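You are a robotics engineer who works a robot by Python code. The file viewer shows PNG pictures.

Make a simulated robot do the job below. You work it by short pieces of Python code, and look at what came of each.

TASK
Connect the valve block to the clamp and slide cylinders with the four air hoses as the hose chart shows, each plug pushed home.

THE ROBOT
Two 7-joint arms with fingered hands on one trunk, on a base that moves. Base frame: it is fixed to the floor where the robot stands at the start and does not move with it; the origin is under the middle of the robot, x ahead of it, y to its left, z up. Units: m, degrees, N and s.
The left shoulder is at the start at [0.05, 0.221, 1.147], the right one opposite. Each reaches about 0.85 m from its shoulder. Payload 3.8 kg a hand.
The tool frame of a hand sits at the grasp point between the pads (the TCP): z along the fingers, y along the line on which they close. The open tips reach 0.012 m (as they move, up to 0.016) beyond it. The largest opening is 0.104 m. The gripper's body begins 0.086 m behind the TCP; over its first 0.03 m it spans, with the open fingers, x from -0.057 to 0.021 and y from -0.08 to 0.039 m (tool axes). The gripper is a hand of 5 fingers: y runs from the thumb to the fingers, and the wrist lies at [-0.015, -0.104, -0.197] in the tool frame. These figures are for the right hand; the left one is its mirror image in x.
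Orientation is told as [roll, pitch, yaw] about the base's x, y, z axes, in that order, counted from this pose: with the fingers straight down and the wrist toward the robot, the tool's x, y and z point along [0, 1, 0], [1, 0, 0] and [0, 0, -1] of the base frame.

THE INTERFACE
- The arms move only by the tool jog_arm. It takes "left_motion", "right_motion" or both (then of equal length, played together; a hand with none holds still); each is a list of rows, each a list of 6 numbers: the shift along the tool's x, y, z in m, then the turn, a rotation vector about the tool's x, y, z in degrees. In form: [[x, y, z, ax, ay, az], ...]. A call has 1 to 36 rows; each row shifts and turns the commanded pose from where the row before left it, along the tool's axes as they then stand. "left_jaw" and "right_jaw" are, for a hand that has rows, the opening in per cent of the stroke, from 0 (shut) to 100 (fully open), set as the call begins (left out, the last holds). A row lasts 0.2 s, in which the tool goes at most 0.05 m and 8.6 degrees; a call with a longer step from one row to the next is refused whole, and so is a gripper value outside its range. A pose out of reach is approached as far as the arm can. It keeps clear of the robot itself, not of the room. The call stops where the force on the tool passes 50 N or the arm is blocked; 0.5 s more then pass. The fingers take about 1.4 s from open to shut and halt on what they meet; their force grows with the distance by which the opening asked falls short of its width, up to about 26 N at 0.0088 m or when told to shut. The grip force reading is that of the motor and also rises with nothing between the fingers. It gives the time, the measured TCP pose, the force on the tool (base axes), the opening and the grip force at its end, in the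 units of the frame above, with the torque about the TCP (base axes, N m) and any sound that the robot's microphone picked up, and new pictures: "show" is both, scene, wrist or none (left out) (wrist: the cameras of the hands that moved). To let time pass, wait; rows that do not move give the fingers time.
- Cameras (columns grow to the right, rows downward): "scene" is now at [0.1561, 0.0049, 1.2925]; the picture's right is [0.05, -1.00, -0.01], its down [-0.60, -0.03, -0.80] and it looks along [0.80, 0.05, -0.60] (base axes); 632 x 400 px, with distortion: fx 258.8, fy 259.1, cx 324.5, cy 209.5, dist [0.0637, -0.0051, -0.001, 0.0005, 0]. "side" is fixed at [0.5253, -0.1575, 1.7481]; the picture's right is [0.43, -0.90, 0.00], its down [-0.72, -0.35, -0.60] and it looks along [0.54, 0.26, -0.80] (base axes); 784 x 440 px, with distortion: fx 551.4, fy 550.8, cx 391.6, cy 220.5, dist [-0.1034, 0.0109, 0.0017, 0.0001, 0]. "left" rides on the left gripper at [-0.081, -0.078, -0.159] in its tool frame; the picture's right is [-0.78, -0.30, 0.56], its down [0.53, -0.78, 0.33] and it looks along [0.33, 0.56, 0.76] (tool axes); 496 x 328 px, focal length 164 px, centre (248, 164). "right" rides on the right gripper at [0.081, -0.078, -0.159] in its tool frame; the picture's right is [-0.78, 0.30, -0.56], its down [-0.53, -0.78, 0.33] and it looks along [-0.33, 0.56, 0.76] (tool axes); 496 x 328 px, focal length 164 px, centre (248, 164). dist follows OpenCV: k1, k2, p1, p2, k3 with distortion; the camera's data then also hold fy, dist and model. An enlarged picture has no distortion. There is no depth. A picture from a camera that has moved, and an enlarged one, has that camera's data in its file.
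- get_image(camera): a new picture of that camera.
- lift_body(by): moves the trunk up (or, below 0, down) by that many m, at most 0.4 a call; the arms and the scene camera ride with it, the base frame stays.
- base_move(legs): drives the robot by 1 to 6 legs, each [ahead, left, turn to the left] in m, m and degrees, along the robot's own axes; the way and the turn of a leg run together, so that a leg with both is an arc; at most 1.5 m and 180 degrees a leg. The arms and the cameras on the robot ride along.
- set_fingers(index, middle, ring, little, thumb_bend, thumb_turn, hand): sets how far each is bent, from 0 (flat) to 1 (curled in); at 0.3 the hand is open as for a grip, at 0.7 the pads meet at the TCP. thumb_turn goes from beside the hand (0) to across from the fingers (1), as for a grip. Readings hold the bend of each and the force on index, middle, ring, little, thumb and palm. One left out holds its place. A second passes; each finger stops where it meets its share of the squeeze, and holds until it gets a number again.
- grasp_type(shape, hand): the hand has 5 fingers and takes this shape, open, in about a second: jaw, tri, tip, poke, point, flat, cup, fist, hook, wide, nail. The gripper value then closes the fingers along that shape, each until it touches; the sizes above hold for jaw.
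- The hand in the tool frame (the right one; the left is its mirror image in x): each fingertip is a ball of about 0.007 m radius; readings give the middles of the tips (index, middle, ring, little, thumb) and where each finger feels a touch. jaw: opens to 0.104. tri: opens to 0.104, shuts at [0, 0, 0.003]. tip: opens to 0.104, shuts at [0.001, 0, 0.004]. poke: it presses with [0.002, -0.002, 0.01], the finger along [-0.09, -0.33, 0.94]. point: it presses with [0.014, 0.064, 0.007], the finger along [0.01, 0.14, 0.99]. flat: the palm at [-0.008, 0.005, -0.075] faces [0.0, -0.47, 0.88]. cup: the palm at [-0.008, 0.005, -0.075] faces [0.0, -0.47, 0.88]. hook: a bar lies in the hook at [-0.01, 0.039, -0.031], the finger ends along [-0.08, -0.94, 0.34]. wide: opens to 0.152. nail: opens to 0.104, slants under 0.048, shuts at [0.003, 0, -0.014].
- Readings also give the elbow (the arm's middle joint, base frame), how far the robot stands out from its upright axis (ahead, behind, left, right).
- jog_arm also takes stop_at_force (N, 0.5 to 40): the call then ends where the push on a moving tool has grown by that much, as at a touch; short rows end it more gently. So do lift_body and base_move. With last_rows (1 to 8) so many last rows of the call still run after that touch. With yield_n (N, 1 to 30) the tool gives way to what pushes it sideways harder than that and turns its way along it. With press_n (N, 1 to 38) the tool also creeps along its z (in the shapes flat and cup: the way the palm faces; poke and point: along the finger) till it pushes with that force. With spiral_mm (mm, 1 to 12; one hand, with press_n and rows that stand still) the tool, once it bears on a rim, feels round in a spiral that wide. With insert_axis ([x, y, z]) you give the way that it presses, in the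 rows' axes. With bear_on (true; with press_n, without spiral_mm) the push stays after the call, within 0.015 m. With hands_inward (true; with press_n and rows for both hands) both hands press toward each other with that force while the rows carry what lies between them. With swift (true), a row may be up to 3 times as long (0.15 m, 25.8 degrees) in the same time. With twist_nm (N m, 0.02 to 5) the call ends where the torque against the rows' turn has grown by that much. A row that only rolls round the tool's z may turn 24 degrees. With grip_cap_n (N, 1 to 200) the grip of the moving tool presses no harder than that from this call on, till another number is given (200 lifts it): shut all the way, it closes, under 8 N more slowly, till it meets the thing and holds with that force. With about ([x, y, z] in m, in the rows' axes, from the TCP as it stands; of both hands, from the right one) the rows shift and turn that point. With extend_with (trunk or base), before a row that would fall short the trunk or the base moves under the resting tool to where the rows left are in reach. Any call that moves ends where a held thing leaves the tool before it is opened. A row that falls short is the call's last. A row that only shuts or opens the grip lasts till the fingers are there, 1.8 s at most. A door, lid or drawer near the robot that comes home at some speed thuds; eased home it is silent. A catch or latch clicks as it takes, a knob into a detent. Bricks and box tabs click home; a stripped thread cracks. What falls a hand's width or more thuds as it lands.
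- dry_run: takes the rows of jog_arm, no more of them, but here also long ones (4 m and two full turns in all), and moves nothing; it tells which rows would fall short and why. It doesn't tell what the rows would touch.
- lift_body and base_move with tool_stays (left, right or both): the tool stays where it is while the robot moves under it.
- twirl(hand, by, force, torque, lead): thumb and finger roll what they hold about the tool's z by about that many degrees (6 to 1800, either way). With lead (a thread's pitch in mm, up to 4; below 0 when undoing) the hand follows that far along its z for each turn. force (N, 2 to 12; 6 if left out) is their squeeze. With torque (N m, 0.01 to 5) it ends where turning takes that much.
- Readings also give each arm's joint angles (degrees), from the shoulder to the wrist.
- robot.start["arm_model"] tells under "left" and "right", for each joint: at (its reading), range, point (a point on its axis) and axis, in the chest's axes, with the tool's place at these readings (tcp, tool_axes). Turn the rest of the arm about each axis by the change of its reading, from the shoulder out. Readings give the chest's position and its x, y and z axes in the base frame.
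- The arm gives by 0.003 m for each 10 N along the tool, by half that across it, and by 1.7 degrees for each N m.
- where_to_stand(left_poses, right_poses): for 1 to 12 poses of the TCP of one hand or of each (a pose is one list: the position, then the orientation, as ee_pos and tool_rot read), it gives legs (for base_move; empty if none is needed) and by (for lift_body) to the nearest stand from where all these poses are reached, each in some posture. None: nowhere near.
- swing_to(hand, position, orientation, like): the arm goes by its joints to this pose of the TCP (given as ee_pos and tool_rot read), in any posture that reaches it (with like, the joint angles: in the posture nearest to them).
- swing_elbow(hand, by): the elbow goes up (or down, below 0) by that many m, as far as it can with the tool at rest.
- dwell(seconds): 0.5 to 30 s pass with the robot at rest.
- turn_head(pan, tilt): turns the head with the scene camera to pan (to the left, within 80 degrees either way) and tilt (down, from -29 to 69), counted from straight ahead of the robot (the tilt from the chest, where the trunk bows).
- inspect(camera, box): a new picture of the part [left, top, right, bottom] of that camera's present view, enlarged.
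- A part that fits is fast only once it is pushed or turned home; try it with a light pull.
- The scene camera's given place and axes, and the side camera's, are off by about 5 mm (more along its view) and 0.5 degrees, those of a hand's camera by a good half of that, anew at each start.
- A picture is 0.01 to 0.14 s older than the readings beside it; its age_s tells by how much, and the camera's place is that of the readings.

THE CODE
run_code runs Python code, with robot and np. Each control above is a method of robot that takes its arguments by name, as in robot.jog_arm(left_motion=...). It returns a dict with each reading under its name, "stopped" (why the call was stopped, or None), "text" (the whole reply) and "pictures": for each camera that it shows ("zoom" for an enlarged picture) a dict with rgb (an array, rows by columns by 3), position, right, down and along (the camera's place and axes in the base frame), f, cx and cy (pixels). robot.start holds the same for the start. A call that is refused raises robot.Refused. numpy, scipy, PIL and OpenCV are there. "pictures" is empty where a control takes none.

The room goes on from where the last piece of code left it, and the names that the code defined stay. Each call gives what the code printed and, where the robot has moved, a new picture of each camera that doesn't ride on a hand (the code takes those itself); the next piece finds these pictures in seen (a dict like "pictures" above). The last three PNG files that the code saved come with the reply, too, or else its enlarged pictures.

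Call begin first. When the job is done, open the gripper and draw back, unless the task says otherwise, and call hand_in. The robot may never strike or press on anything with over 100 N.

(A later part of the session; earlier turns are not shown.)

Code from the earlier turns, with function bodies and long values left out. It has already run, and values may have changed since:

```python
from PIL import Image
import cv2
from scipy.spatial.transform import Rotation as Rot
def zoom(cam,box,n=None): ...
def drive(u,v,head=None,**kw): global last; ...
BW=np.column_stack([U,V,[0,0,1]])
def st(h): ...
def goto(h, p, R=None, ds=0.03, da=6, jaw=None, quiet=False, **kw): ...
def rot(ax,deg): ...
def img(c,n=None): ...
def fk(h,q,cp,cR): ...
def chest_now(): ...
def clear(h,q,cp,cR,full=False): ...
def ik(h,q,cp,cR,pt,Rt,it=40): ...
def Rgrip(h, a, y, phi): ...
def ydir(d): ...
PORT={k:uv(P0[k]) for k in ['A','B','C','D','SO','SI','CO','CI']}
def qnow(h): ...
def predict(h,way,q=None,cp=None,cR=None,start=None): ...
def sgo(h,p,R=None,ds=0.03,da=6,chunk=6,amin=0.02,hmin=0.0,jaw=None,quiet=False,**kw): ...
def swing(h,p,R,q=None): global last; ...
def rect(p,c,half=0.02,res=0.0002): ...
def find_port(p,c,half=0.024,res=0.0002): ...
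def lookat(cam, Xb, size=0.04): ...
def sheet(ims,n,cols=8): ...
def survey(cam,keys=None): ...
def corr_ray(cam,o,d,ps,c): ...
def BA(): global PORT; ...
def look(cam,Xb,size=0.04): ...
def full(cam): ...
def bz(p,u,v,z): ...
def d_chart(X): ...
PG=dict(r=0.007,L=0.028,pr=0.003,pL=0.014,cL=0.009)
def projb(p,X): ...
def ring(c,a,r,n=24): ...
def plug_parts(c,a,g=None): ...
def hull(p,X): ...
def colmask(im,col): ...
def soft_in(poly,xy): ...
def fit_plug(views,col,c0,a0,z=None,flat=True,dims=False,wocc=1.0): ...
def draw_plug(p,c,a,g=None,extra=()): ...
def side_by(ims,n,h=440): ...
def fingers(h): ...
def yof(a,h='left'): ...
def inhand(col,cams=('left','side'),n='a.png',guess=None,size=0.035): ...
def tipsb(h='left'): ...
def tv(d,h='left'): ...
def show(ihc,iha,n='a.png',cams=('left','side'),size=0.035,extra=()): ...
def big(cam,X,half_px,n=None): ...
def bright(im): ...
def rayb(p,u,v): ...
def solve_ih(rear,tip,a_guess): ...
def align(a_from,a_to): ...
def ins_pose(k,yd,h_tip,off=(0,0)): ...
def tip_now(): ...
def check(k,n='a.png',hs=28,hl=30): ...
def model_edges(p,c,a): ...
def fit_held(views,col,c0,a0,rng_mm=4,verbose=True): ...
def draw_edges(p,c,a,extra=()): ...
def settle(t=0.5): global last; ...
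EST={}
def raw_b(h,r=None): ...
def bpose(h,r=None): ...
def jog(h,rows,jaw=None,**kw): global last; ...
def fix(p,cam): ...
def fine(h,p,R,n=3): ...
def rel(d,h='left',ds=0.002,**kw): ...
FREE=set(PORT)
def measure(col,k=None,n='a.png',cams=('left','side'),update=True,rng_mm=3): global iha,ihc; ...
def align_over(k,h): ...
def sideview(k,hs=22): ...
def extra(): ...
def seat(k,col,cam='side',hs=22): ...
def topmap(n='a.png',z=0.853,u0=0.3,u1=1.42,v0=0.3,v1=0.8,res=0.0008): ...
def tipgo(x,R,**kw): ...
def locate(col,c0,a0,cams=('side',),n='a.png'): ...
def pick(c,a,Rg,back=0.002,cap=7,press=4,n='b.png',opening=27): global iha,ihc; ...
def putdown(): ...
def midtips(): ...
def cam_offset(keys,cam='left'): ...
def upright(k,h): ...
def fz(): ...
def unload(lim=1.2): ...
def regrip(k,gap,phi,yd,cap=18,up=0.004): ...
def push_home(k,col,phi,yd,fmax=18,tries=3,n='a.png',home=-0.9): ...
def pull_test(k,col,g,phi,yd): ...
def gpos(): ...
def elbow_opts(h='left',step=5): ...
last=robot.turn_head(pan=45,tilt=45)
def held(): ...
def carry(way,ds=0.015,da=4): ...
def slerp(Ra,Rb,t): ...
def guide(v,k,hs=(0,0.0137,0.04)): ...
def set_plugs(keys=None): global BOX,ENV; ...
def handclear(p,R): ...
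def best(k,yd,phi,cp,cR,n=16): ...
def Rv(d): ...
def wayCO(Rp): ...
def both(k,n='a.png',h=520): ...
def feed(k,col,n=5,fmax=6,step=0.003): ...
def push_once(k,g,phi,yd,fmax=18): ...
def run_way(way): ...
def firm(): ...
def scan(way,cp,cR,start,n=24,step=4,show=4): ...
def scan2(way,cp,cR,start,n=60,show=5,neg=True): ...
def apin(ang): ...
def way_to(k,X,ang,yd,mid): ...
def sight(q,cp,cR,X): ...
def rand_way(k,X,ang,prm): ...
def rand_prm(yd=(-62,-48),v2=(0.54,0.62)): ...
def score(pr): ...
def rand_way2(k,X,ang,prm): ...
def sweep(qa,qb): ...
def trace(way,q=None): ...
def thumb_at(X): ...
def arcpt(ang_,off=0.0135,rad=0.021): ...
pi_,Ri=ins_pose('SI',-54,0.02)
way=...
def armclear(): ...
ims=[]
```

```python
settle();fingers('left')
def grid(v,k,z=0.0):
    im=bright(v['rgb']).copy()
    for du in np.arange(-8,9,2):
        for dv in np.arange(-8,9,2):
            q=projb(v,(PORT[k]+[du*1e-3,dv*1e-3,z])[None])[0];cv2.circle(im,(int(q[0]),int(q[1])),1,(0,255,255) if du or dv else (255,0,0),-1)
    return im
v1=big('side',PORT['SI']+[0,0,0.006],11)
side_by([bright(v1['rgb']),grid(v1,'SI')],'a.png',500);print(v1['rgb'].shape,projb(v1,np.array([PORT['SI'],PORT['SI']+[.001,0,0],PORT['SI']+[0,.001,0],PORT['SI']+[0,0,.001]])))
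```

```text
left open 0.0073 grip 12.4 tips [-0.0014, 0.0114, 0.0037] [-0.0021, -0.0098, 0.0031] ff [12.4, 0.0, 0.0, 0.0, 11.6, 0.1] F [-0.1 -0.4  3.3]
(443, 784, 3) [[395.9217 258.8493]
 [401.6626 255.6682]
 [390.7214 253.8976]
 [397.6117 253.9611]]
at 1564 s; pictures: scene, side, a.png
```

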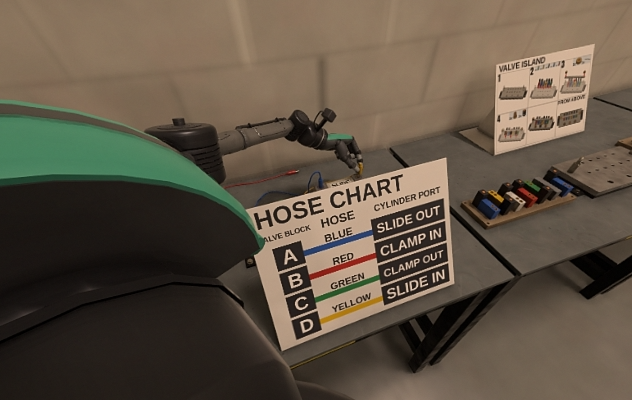

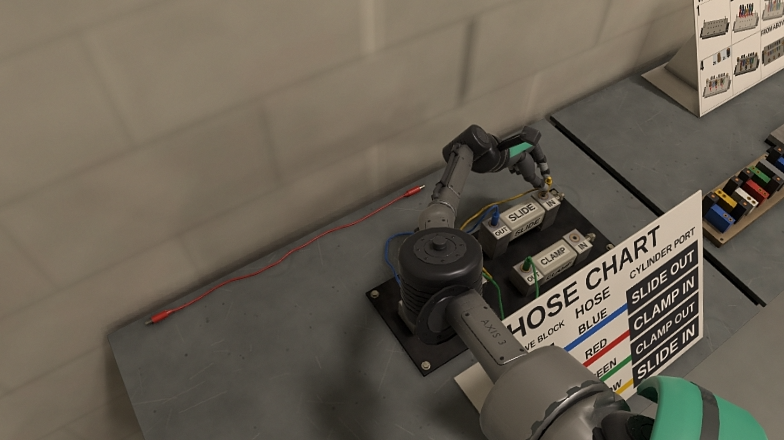

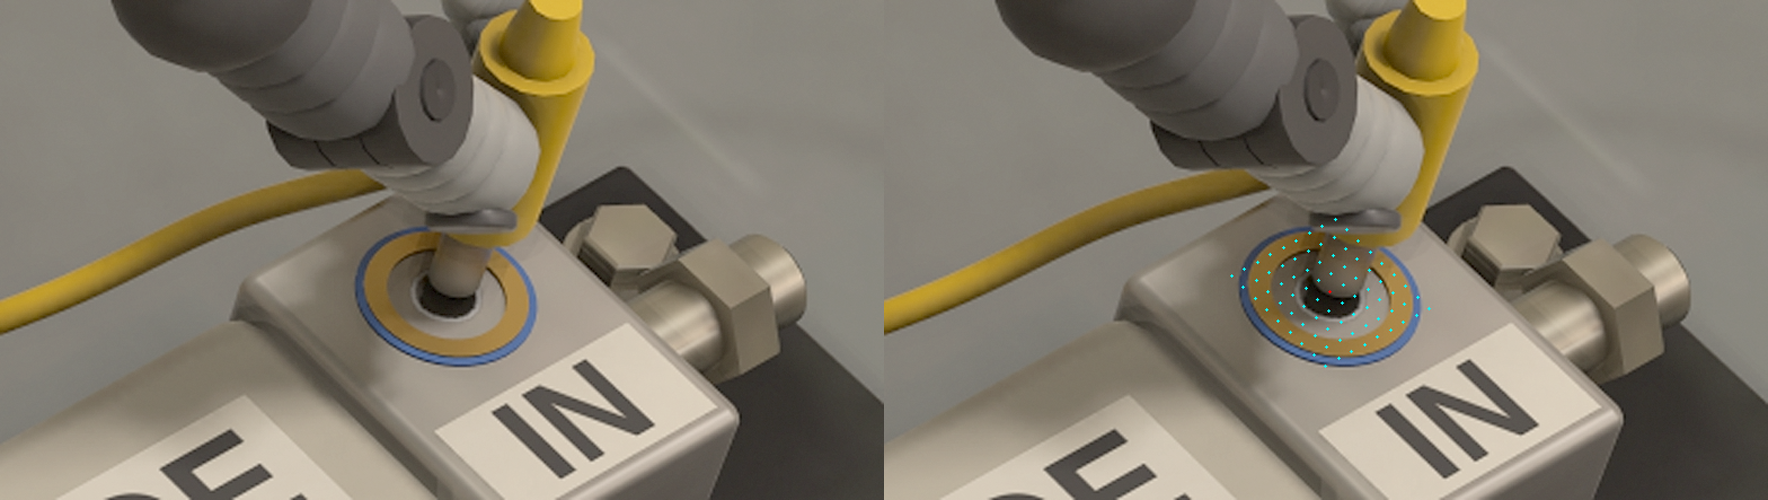

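```python
jog('left',[tv([0,0,0.003])+[0,0,0],tv([-0.0027,-0.0016,0])+[0,0,0],tv([0,0,-0.001])+[0,0,0]]);fingers('left');print(armclear())
v1=big('side',PORT['SI']+[0,0,0.006],11)
side_by([bright(v1['rgb'])],'a.png',500)
```

```text
left open 0.0064 grip 6.1 tips [-0.0009, 0.0125, 0.0044] [-0.0003, -0.0108, 0.0033] ff [5.6, 0.0, 0.1, 0.0, 5.7, 0.1] F [-0.5  0.9 -0.4]
(0.036, 'chart', 17)
at 1568 s; pictures: scene, side, a.png
```

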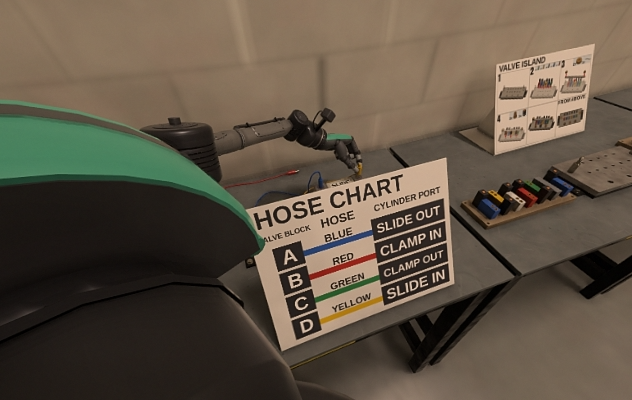

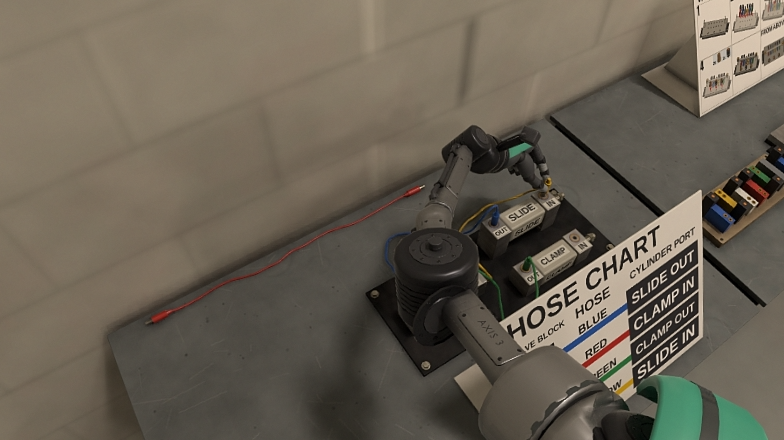

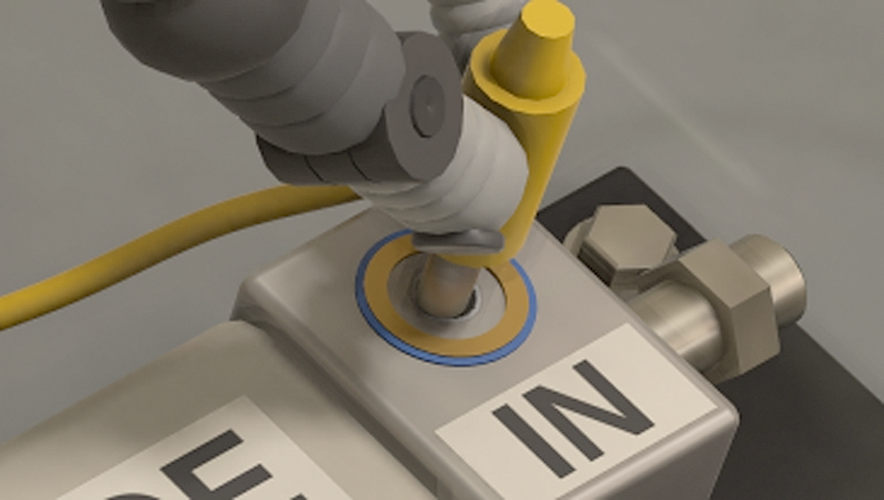

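```python
ims=[]
for d_ in([0.0004,0,-0.003],[0,0,-0.004],[0,0,-0.003]):
    r=rel(d_,ds=.0015,stop_at_force=6);extra()
    print(fz(),round(held(),4),armclear());ims.append(bright(big('side',PORT['SI']+[0,0,0.012],11)['rgb'])[:,200:620])
    if r['stopped'] or armclear()[0]<0.018:break
side_by(ims,'a.png');g,im=seat('SI','y')
```

```text
0.2 0.0228 (0.034, 'chart', 17)
3.5 0.0209 (0.032, 'chart', 17)
2.6 0.019 (0.031, 'chart', 17)
seat SI gap mm 4.8 score 0.33
at 1574 s; pictures: scene, side, a.png
```

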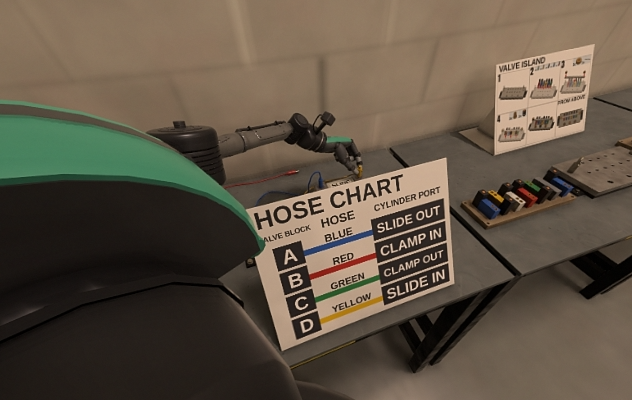

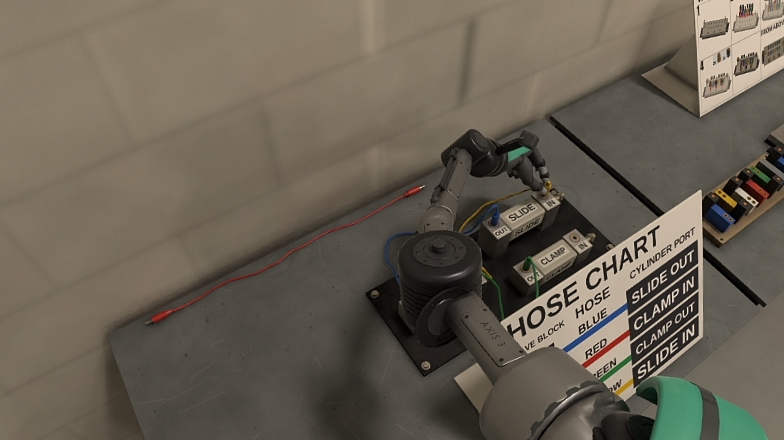

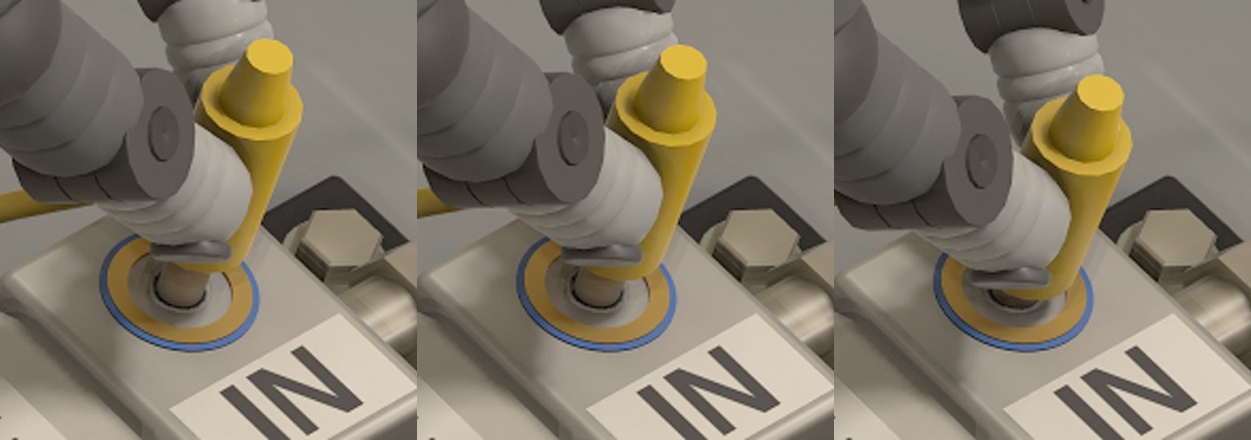

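```python
p,R=bpose('left');mid=p+R@midtips();print('tips mid - port',((mid-PORT['SI'])*1000).round(1))
PORT0={k:v.copy() for k,v in PORT.items()}
for phi in(58,64,70):
  for yd in(-45,-54):
    Rn=Rgrip('left',[0,0,-1],ydir(yd),phi);print(phi,yd,predict('left',[(PORT['SI']+[0,0,0.027],Rn),(PORT['SI']+[0,0,0.014],Rn)]))
dt=cam_offset(['CI']);print(raw_b('left')[0]-p)
```

```text
tips mid - port [ 0.6  1.  24.9]
58 -45 {'ok': True, 'hand': (0.031, 'slide', 8), 'arm': (0.045, 'chart', 17), 'margin': 35.1, 'q': array([ 57.,  65., -75.,  64., 115., -27.,   6.])}
58 -54 {'ok': True, 'hand': (0.031, 'slide', 8), 'arm': (0.04, 'chart', 17), 'margin': 35.8, 'q': array([ 55.,  60., -68.,  54., 123., -37., -13.])}
64 -45 {'ok': True, 'hand': (0.033, 'slide', 8), 'arm': (0.045, 'chart', 17), 'margin': 35.9, 'q': array([ 62.,  66., -81.,  67., 101., -26.,  18.])}
64 -54 {'ok': True, 'hand': (0.033, 'slide', 8), 'arm': (0.042, 'chart', 17), 'margin': 36.4, 'q': array([ 59.,  62., -73.,  59., 114., -34.,  -5.])}
70 -45 {'ok': True, 'hand': (0.035, 'slide', 8), 'arm': (0.045, 'chart', 17), 'margin': 36.3, 'q': array([ 66.,  66., -85.,  69.,  88., -28.,  30.])}
70 -54 {'ok': True, 'hand': (0.035, 'slide', 8), 'arm': (0.04, 'chart', 17), 'margin': 35.5, 'q': array([ 63.,  63., -78.,  63., 103., -33.,   5.])}
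  cam off [-1.7  0.7 -1. ] [('CI', 0.88, [2.4, -1.3])]
[-0.0013 -0.0002  0.0004]
at 1576 s; pictures: 2016_zoom.png
```

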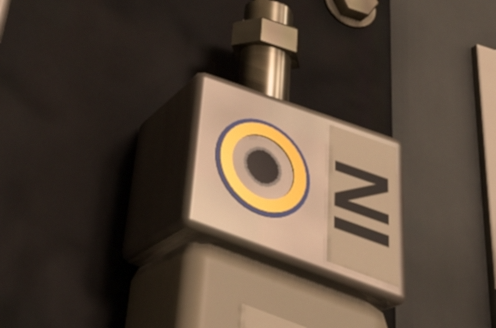

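```python
def with_off(k,off,f,*a_,**kw):
    PORT[k]=PORT0[k]+np.array(off)
    try: return f(*a_,**kw)
    finally: PORT[k]=PORT0[k].copy()
def push_once(k,g,phi,yd,fmax=18):
    snap=False
    unload();jog('left',[[0]*6]*3,22);regrip(k,g,phi,yd);print(armclear())
    for i in range(9):
        if armclear()[0]<0.018: print('ARM NEAR');break
        r=rel([0,0,-0.003],ds=0.001,stop_at_force=12);extra();snap|='heard' in last;settle();extra();snap|='heard' in last;print('  push',fz(),end='')
        if fz()>fmax-2 or min(tipsb()[0][2],tipsb()[1][2])<PORT[k][2]+0.009:break
    print();fingers('left');print(clear('left',qnow('left'),*chest_now(),1))
    unload();jog('left',[[0]*6]*3,22);return snap
offSI=[0.0,0.0005,0.003]
print(with_off('SI',offSI,push_once,'SI',5.5,64,-50))
g,im=seat('SI','y');Image.fromarray(im).save('a.png');print(armclear())
```

```text
left open 0.0054 grip 8.2 tips [-0.0011, 0.0102, 0.0038] [0.0013, -0.0121, 0.0025] ff [8.1, 0.1, 0.0, 0.0, 7.0, 0.0] F [0.6 0.5 0.8]
(0.067, 'chart', 17)
  push 1.0  push 6.1  push 7.7  push 11.0  push 12.8  push 14.2  push 14.0  push 16.8
left open 0.002 grip 17.9 tips [-0.0015, 0.0036, 0.004] [0.0036, 0.001, -0.0005] ff [15.9, 0.0, 0.0, 0.0, 8.0, 0.0] F [ 2.9 10.6 16.8]
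[(0.039, 'slide', 8), (0.057, 'chart', 17)]
False
seat SI gap mm 3.0 score 0.28
(0.06, 'chart', 17)
at 1610 s; pictures: scene, side, a.png
```

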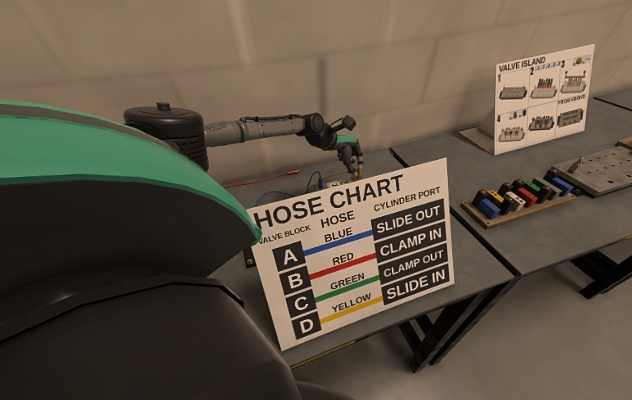

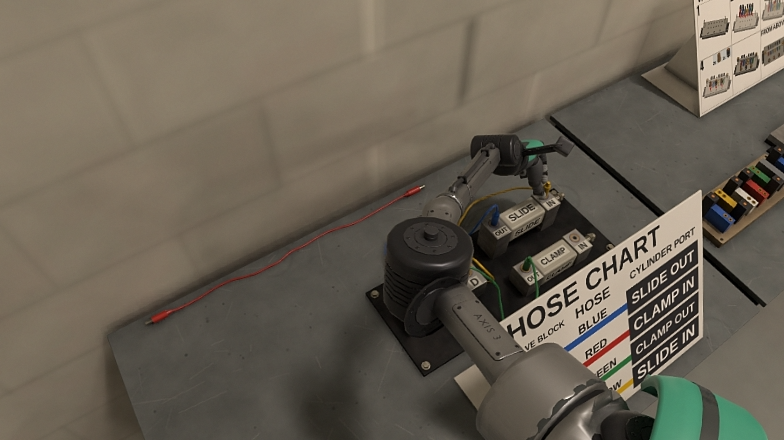

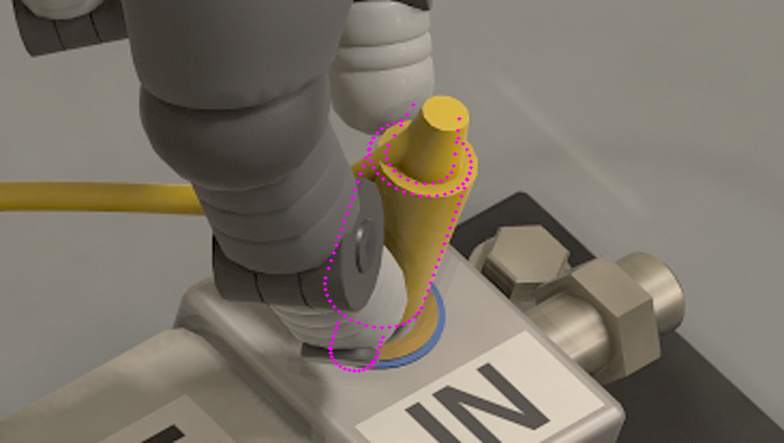

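```python
Rn=Rgrip('left',[0,0,-1],ydir(-50),64)
def grip_pose(k,gap,phi,yd,off,up=0.004):
    Rn=Rgrip('left',[0,0,-1],ydir(yd),phi)
    return PORT0[k]+np.array(off)+[0,0,gap*1e-3+0.0008+PG['L']/2+up]-Rn@np.array([-0.0005,-0.0005,0.0036]),Rn
pg,Rn=grip_pose('SI',3,64,-50,offSI)
goto('left',pg,Rn,ds=0.003,quiet=True);settle();fingers('left')
dn=np.array([0,0,-1.]);cc=PORT0['SI']+offSI+[0,0,0.003+PG['L']/2]
v2=big('left',cc,34);v1=big('side',cc,22)
i2=draw_edges(v2,cc,dn,list(tipsb()));i1=draw_edges(v1,cc-offSI,dn,[t-offSI for t in tipsb()])
side_by([i2,i1],'a.png',560)
n_=np.cross(dn,ydir(-50));print(n_,projb(v2,np.array([cc,cc+n_*0.001,cc+ydir(-50)*0.001,cc+[0,0,.001]]))*560/328)
```

```text
left open 0.0228 grip 0.2 tips [-0.0002, 0.0193, 0.004] [0.0005, -0.0204, 0.0034] ff [0.0, 0.0, 0.0, 0.0, 0.1, 0.0] F [-0.5 -0.4 -0.6]
[ 0.6428 -0.766   0.    ] [[425.0203 287.2053]
 [434.985  283.5952]
 [421.9219 277.9367]
 [423.2936 283.1868]]
at 1614 s; pictures: scene, side, a.png
```

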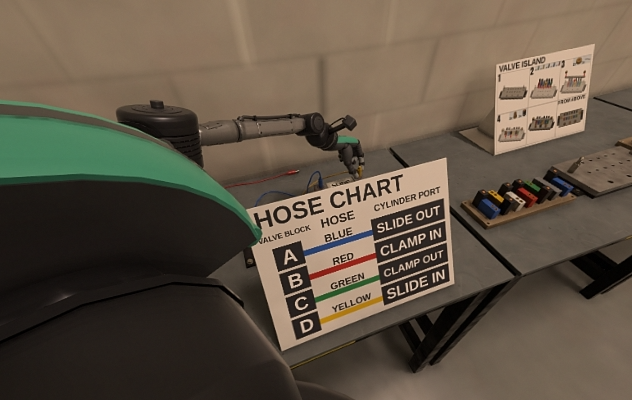

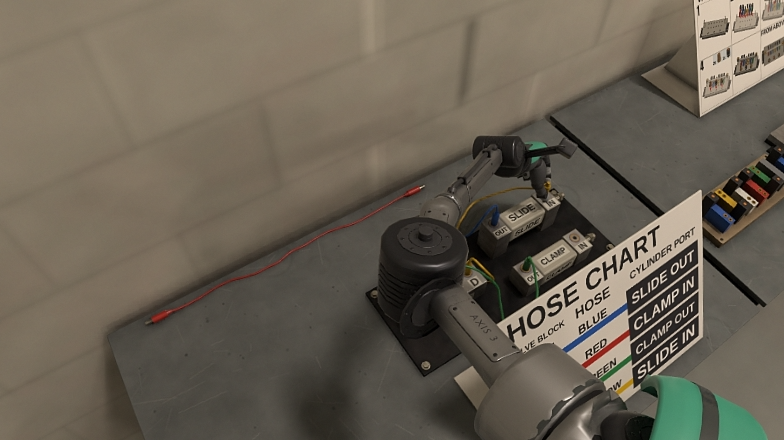

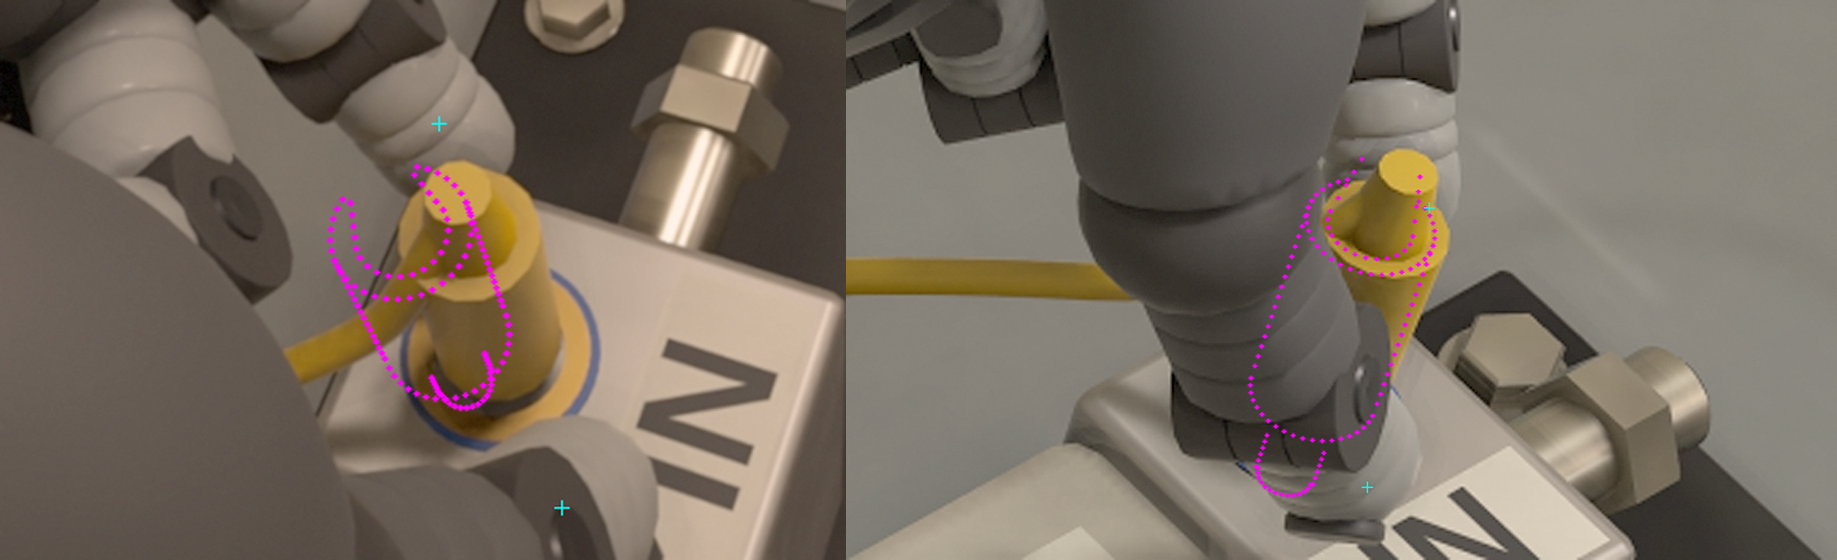

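```python
print(pg,bpose('left')[0],raw_b('left')[0],fk('left',qnow('left'),*chest_now())[0]);print(Rot.from_matrix(bpose('left')[1].T@Rn).as_rotvec(degrees=True))
print([((t-PORT0['SI'])*1000).round(1) for t in tipsb()])
print(last['text'][:900])
```

```text
[1.1393 0.5494 0.9557] [1.1396 0.5411 0.9536] [1.1395 0.5411 0.9536] [1.1383 0.5431 0.9541]
[-0.581   0.1987 -0.0494]
[array([15.4,  4.9, 21.2]), array([-15.7, -19.7,  21.8])]
time: 1613.7
left_ee_pos: [1.255, -0.1275, 0.9536]
left_tool_rot: [-26.2, 0.5, 8.5]
left_ft_force: [-0.6, -0.1, -0.6]
left_mean force: [0.2, 0.52, 0.45]
left_moment: [0.01, 0.01, -0.01]
left_opening: 0.0228
left_grasp_force: 0.2
left_shape: tip
left_bend: [0.6, 0.93, 0.95, 0.96, 0.61, 1.0]
left_finger forces: [0.0, 0.0, 0.0, 0.0, 0.1, 0.0]
left_fingertips: [[-0.0002, 0.0193, 0.004], [0.0085, -0.0031, -0.0467], [0.0251, -0.0076, -0.0547], [0.0369, -0.0078, -0.0621], [0.0005, -0.0204, 0.0034]]
left_joint angles: [59.2, 65.6, -74.0, 65.5, 106.4, -32.1, 7.5]
left_elbow: [0.8225, -0.0465, 1.227]
right_ee_pos: [1.0051, -0.8574, 1.1199]
right_tool_rot: [0.1, -14.9, 89.0]
right_ft_force: [-0.3, -0.5, 0.8]
right_mean force: [-0.32, -0.58, 0.02]
right_moment: [-0.02, 0.02, 0.01]
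right_opening: 0.0977
right_grasp_force: 0.1
right_shape: tip
right_bend: [0.31, 0.93, 0.95, 0.96, 0.3, 0.97]
right_fing
at 1614 s; pictures: none, as the robot has not moved
```

```python
def see_standing(k,gap,off,span=8):
    dn=np.array([0,0,-1.]);cc=PORT0[k]+np.array(off)+[0,0,gap*1e-3+PG['L']/2];v=big('left',cc,34)
    sc=v['f']/((BW@cc-v['position'])@v['along'])*1e-3
    B=cv2.GaussianBlur((v['rgb']/255.).astype(np.float32)**0.6,(0,0),0.3*sc);gx=cv2.Sobel(B,cv2.CV_32F,1,0)/8*sc*0.3;gy=cv2.Sobel(B,cv2.CV_32F,0,1)/8*sc*0.3
    best=[]
    for du in np.arange(-span,span+.1,0.4):
        for dv in np.arange(-span,span+.1,0.4):
            c_=cc+[du*1e-3,dv*1e-3,0];q,n,wt=model_edges(v,c_,dn);wt=wt.copy();wt[66:80]=0;q=q.astype(np.float32)[None]
            a_=cv2.remap(gx,q[...,0],q[...,1],1)[0];b_=cv2.remap(gy,q[...,0],q[...,1],1)[0]
            gn=np.linalg.norm(a_*n[:,:1]+b_*n[:,1:],axis=1);gt=np.linalg.norm(a_*n[:,1:]-b_*n[:,:1],axis=1)
            best.append((np.sum(wt*np.tanh((gn-gt)/0.03))/wt.sum(),du,dv))
    s,du,dv=max(best);c_=cc+[du*1e-3,dv*1e-3,0];print('standing plug offset mm',round(du,1),round(dv,1),'score',round(s,2))
    return np.array(off)+[du*1e-3,dv*1e-3,0],draw_edges(v,c_,dn,list(tipsb()))
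o1,i1=see_standing('SI',3,offSI)
pg,Rn=grip_pose('SI',3,64,-50,o1);fine('left',pg,Rn,2);settle()
o2,i2=see_standing('SI',3,o1,3)
print(o1,o2,bpose('left')[0]-pg,armclear());side_by([i1,i2],'a.png',500)
```

```text
standing plug offset mm 1.6 -5.6 score 0.58
standing plug offset mm -0.6 0.6 score 0.6
[ 0.0016 -0.0051  0.003 ] [ 0.001  -0.0045  0.003 ] [-0.0003  0.0005 -0.0004] (0.067, 'chart', 17)
at 1619 s; pictures: scene, side, a.png
```

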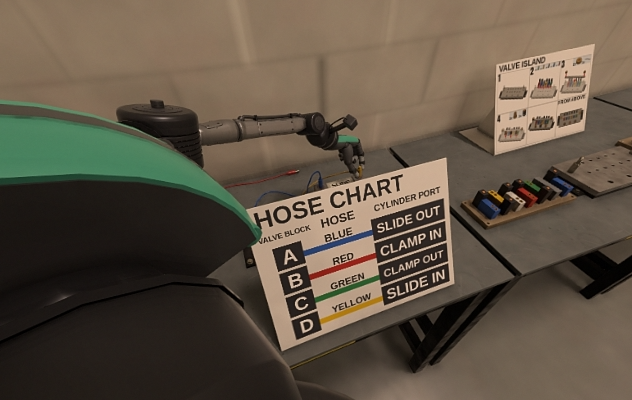

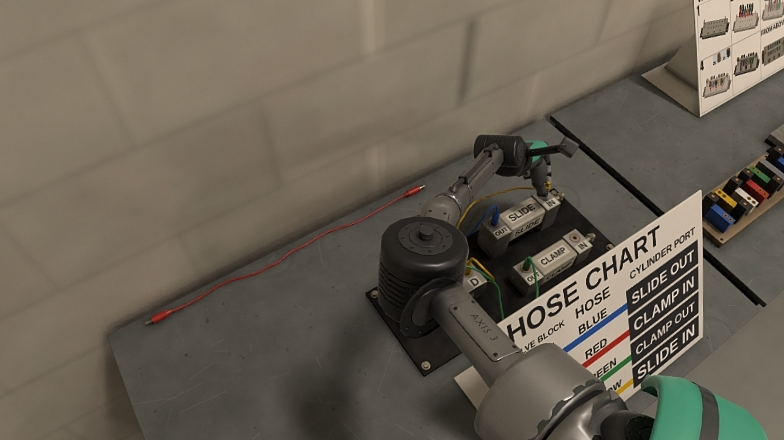

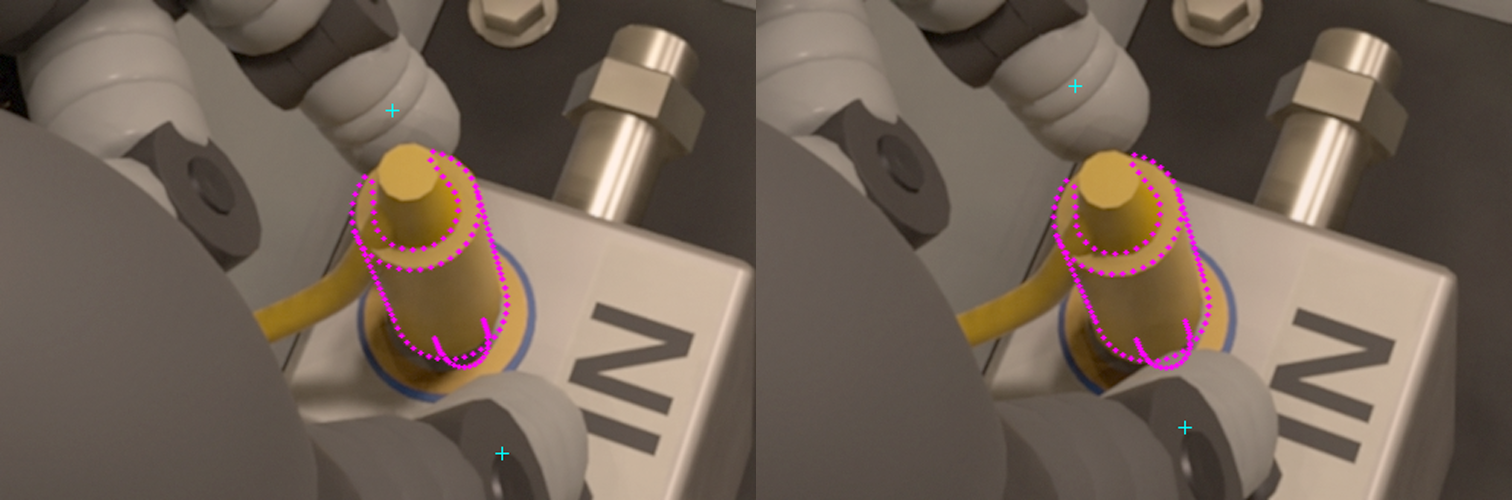

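```python
def close_push(k,zport,fmax=18,n=8):
    snap=False
    jog('left',[[0]*6]*3,0,grip_cap_n=18);settle();fingers('left')
    for i in range(n):
        if armclear()[0]<0.018: print('ARM NEAR');break
        r=rel([0,0,-0.003],ds=0.001,stop_at_force=12);extra();snap|='heard' in last;settle();extra();snap|='heard' in last
        F=BW.T@np.array(last['left_mean force']);print('  push',F.round(1),round(held(),4))
        if F[2]>fmax-2 or np.hypot(*F[:2])>5 or held()<0.015 or min(tipsb()[0][2],tipsb()[1][2])<zport+0.009:break
    fingers('left');unload();jog('left',[[0]*6]*3,22);settle();return snap
pg,Rn=grip_pose('SI',3,64,-50,o2+n_*0.0003);fine('left',pg,Rn,1)
print(close_push('SI',PORT0['SI'][2]+o2[2]))
g,im=seat('SI','y');o3,i2=see_standing('SI',0,o2,3);side_by([im,i2],'a.png');print(armclear())
```

```text
left open 0.0071 grip 17.9 tips [-0.0009, 0.0109, 0.0038] [0.0, -0.0103, 0.0029] ff [17.1, 0.0, 0.1, 0.0, 15.3, 0.0] F [ 2.   1.  -0.1]
  push [1.9 0.5 3.5] 0.0212
  push [1.9 0.7 6.4] 0.0212
  push [ 1.4  0.4 10.7] 0.021
EXTRA {'heard': 'snap'}
  push [1.7 0.9 9.5] 0.021
  push [ 2.1  1.3 10.6] 0.021
  push [ 2.3  1.8 14.5] 0.021
  push [ 0.7  1.1 18.8] 0.0211
left open 0.0085 grip 18.2 tips [-0.0009, 0.0109, 0.0038] [-0.0004, -0.0101, 0.0019] ff [20.0, 0.1, 0.0, 0.0, 18.2, 0.1] F [ 1.5  2.  18.5]
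True
seat SI gap mm -0.6 score 0.39
standing plug offset mm 0.2 2.6 score 0.55
(0.064, 'chart', 17)
at 1647 s; pictures: scene, side, a.png
```

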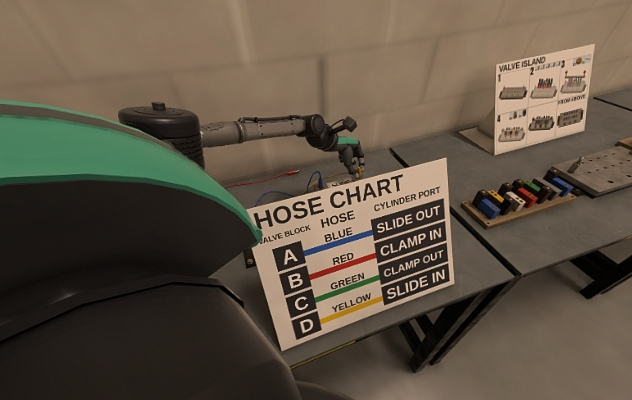

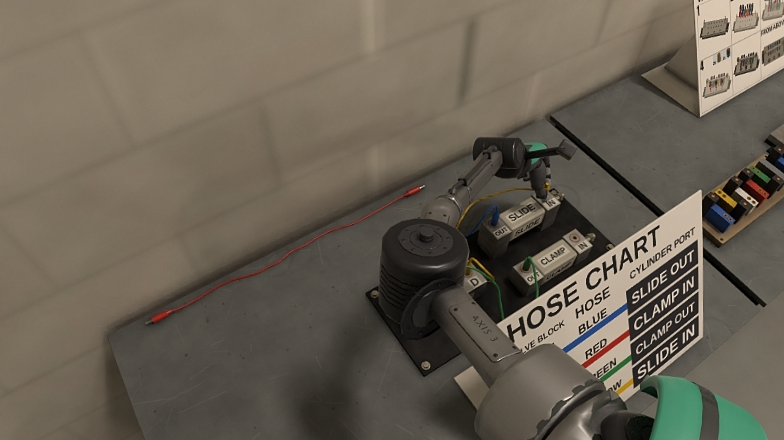

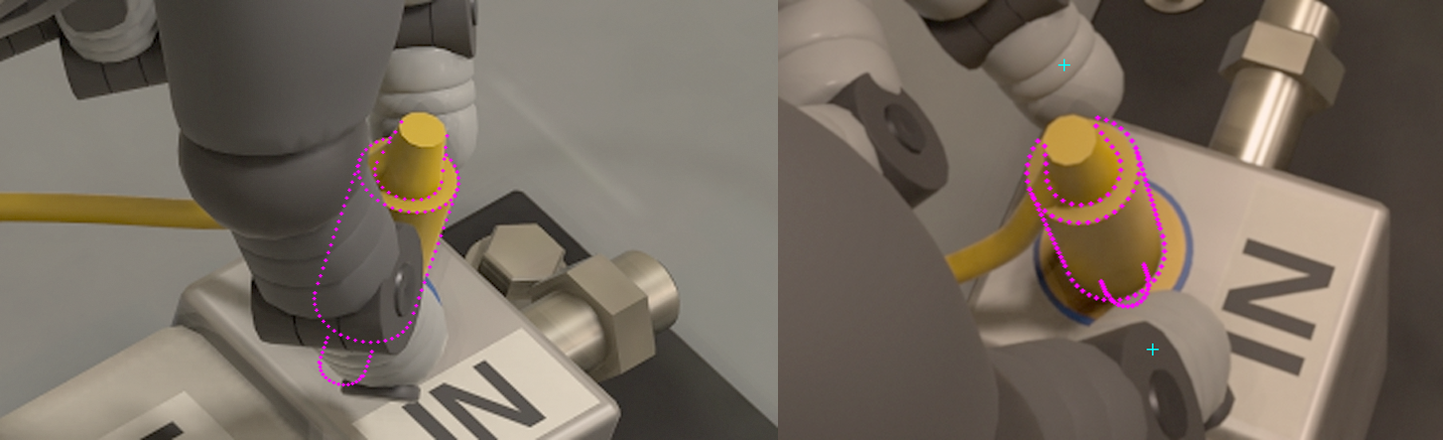

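```python
def pull_here(k,off,phi,yd):
    pg,Rn=grip_pose(k,0,phi,yd,off);fine('left',pg,Rn,2)
    jog('left',[[0]*6]*3,0,grip_cap_n=10);settle();fingers('left')
    for i in range(6):
        rel([0,0,0.0012],ds=0.001);settle();print('  pull',last['left_mean force'][2],end='')
        if last['left_mean force'][2]<-3.5:break
    print();unload();jog('left',[[0]*6]*3,22);settle()
pull_here('SI',o3,64,-50)
rel([0,0,.07],ds=0.01);FREE.discard('SI');set_plugs()
Rh=Rgrip('left',[0,0,-1],ydir(-45),68)
way=[((1.0,0.56,1.08),Rh),((0.75,0.58,1.08),Rv(-10)),((0.52,0.62,1.02),Rv(10))]
print(predict('left',way))
for p_,R_ in way[:2]: sgo('left',p_,R_,quiet=True)
st('left');g,im=seat('SI','y');Image.fromarray(im).save('b.png')
side_by([bright(img('left')['rgb'])],'c.png',656)
topmap('a.png',u0=0.34,u1=1.3,v0=0.33,v1=0.8)
```

```text
left open 0.0114 grip 9.1 tips [-0.0001, 0.0135, 0.003] [0.0003, -0.0093, 0.0028] ff [6.3, 0.0, 0.0, 0.0, 7.2, 0.1] F [-0.2 -1.4 -0.5]
  pull -1.77  pull -3.84
{'ok': True, 'hand': (0.085, 'plugSI', 8), 'arm': (0.108, 'chart', 18), 'margin': 10.3, 'q': array([  58.,  136., -101.,   96.,   78.,  -25.,   54.])}
left t 1666.4 p [0.752  0.5812 1.0788] x [-0.98  0.17 -0.  ] y [ 0.17  0.98 -0.01] z [ 0.   -0.01 -1.  ] F [-0.1 -1.   0. ] open 0.0234 g 0.1 elb [0.494 0.265 1.393] q [58.9, 129.6, -78.3, 116.7, 68.3, -45.0, 60.9]
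seat SI gap mm 0.2 score 0.58
at 1669 s; pictures: scene, side, b.png, c.png, a.png
```

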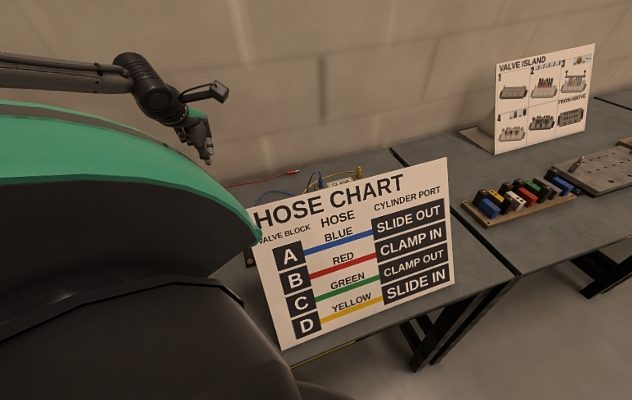

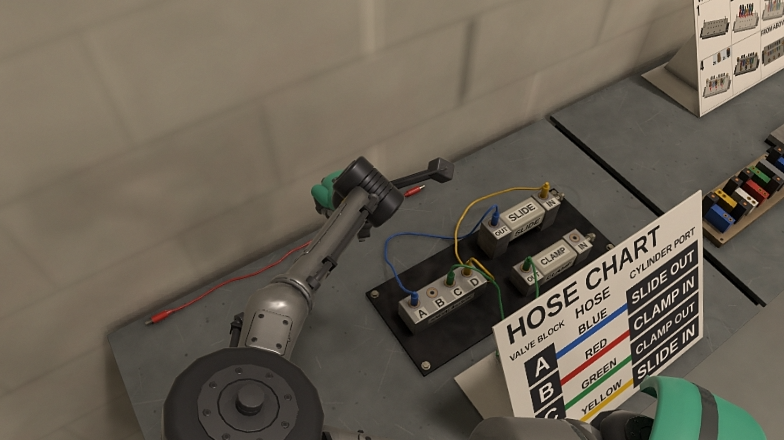

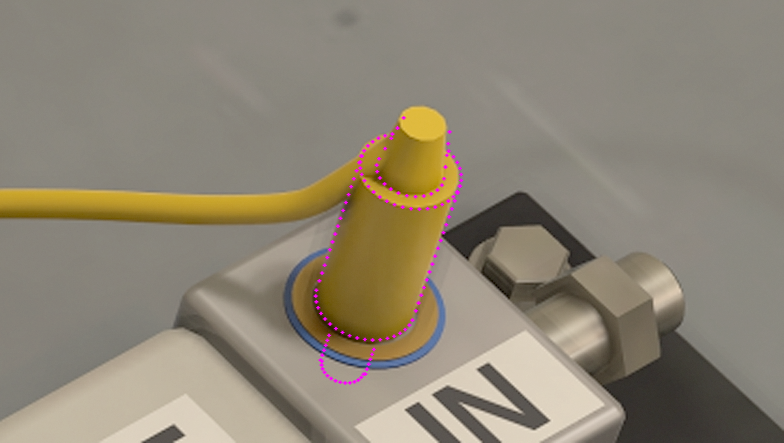

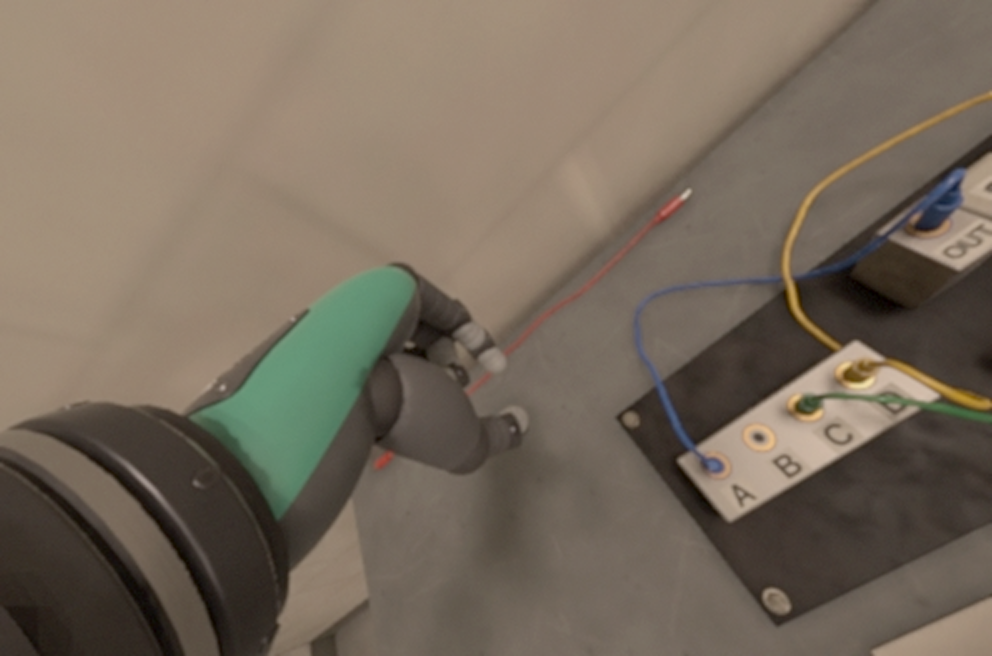

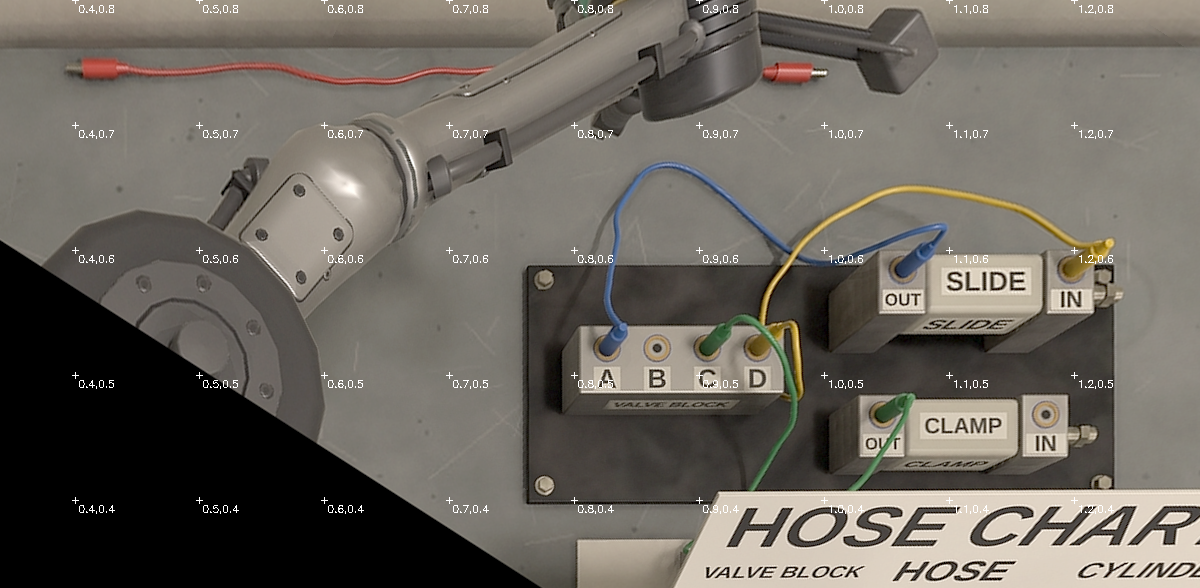

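```python
P=(0.90,0.50,1.24);Rr=Rgrip('left',[0,0,-1],ydir(-40),70)
sgo('left',P,Rr);cp,cR=chest_now();qa=qnow('left')
qb,ok=ik('left',np.radians([-28,68,62,113,88,-88,28]),cp,cR,np.array(P),Rr);sw=sweep(qa,qb);print(ok,np.degrees(qb).round(),sw)
assert ok and sw[2][0]>0.08 and sw[3][0]>0.08
swing('left',P,Rr,np.degrees(qb))
sgo('left',(0.72,0.56,1.06),Rv(-10))
drive(0.712,-0.103);EST.pop('left',None);st('left')
```

```text
left t 1673.4 p [0.9004 0.4995 1.24  ] x [-0.72  0.6  -0.34] y [ 0.64  0.77 -0.  ] z [ 0.26 -0.22 -0.94] F [ 0.1  0.5 -1. ] open 0.0234 g 0.1 elb [0.502 0.289 1.361] q [70.4, 121.9, -56.7, 113.8, 108.9, -58.1, 27.2]
   err 0.0006 0.1 [(0.203, 'chart', 11), (0.225, 'chart', 12)]
True [-27.  64.  70. 114.  81. -92.  30.] (array([0.9 , 0.4 , 1.24]), array([1.04, 0.5 , 1.27]), (0.184, 'chart', 11), (0.149, 'chart', 16))
left t 1678.3 p [0.9004 0.4995 1.24  ] x [-0.72  0.6  -0.34] y [ 0.64  0.77 -0.  ] z [ 0.26 -0.22 -0.94] F [ 0.3 -0.3 -0.7] open 0.0234 g 0.2 elb [0.526 0.32  1.261] q [-63.6, 65.8, 94.1, 113.7, 91.6, -77.6, 30.9]
[(0.203, 'chart', 11), (0.203, 'chart', 14)]
left t 1681.1 p [0.7195 0.5609 1.0597] x [-0.98  0.18 -0.01] y [ 0.18  0.98 -0.  ] z [ 0. -0. -1.] F [ 0.1 -0.  -0.6] open 0.0234 g 0.1 elb [0.493 0.217 1.147] q [-47.7, 36.8, 70.5, 120.7, 45.8, -80.0, 31.0]
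   err 0.001 0.3 [(0.132, 'chart', 0), (0.159, 'chart', 22)]
base uv [ 0.7024 -0.1036] -64.3 None
left t 1682.8 p [0.622  0.5597 1.0601] x [-0.98  0.17  0.  ] y [0.17 0.98 0.  ] z [ 0.  0. -1.] F [-1.4 -0.2  0. ] open 0.0234 g 0.1 elb [0.399 0.216 1.149] q [-47.8, 36.8, 70.5, 121.0, 45.5, -80.1, 31.1]
at 1683 s; pictures: scene, side
```

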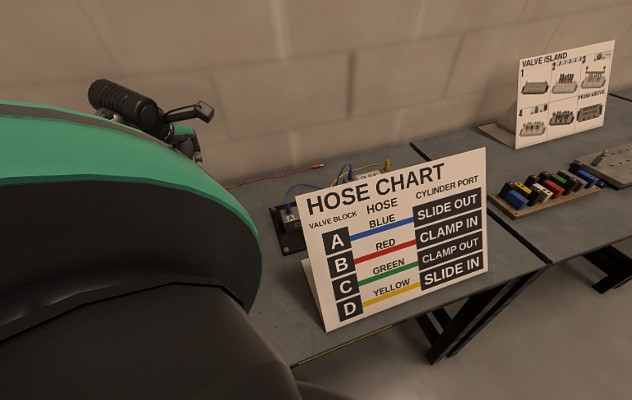

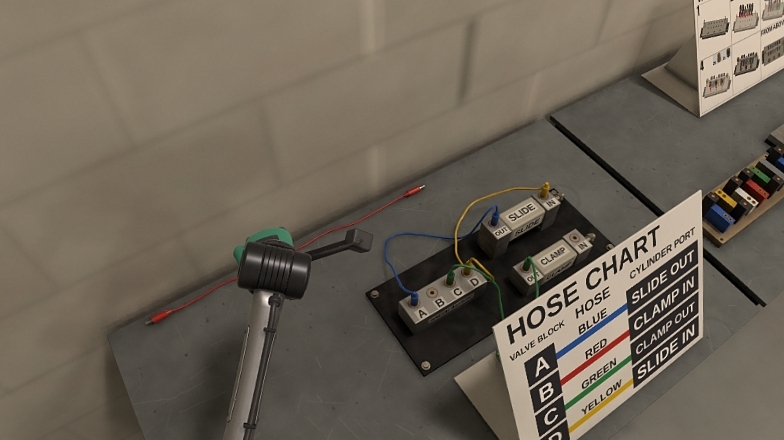

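```python
last=robot.grasp_type(shape='poke',hand='left');print(last['left_fingertips'])
Rk=rot('u',27)@Rv(0)
tipk=np.array(last['left_fingertips'][0])
X=np.array([0.42,0.735,0.91])
way=[((0.48,0.64,0.98),Rk),(X-Rk@tipk,Rk)]
print(predict('left',way+[(np.array([0.42,0.761,0.858])-Rk@tipk,Rk)]),[(Rk@(np.array(t)-tipk)).round(3) for t in last['left_fingertips']])
for p_,R_ in way: sgo('left',p_,R_,quiet=True)
st('left')
c,a=locate('r',np.array([0.42,0.745]),np.array([-1,0,0.]),('left',))
v=big('left',c,60);im=bright(v['rgb']).copy()
for vv in np.arange(0.72,0.791,0.01):
    q=projb(v,np.array([[c[0]+0.03,vv,0.8495]]))[0];cv2.drawMarker(im,(int(q[0]),int(q[1])),(255,255,255),0,5,1);cv2.putText(im,'%.2f'%vv,(int(q[0])+3,int(q[1])),0,0.3,(255,255,255),1)
side_by([im],'b.png',660)
```

```text
[[-0.002, 0.0062, 0.0053], [0.0086, -0.0025, -0.0435], [0.0256, -0.0068, -0.0493], [0.0389, -0.0082, -0.0549], [-0.0105, 0.0013, -0.0401]]
{'ok': True, 'hand': (0.004, 'wall', 10), 'arm': (0.069, 'table', 26), 'margin': 17.8, 'q': array([-39.,  56.,  25.,  40.,  62.,   7.,  25.])} [array([0., 0., 0.]), array([-0.011, -0.03 ,  0.04 ]), array([-0.028, -0.036,  0.043]), array([-0.041, -0.04 ,  0.047]), array([ 0.008, -0.025,  0.038])]
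left t 1690.6 p [0.4182 0.7269 0.9126] x [-1. -0.  0.] y [-0.    0.89  0.45] z [-0.    0.45 -0.89] F [ 0.6  0.9 -0.4] open 0.0 g 0.1 elb [0.416 0.232 1.142] q [-44.1, 39.4, 56.5, 64.7, 47.5, -11.7, 13.7]
plug [0.4197 0.7462 0.856 ] [-1.      0.0099  0.    ]
at 1693 s; pictures: scene, side, a.png, b.png
```

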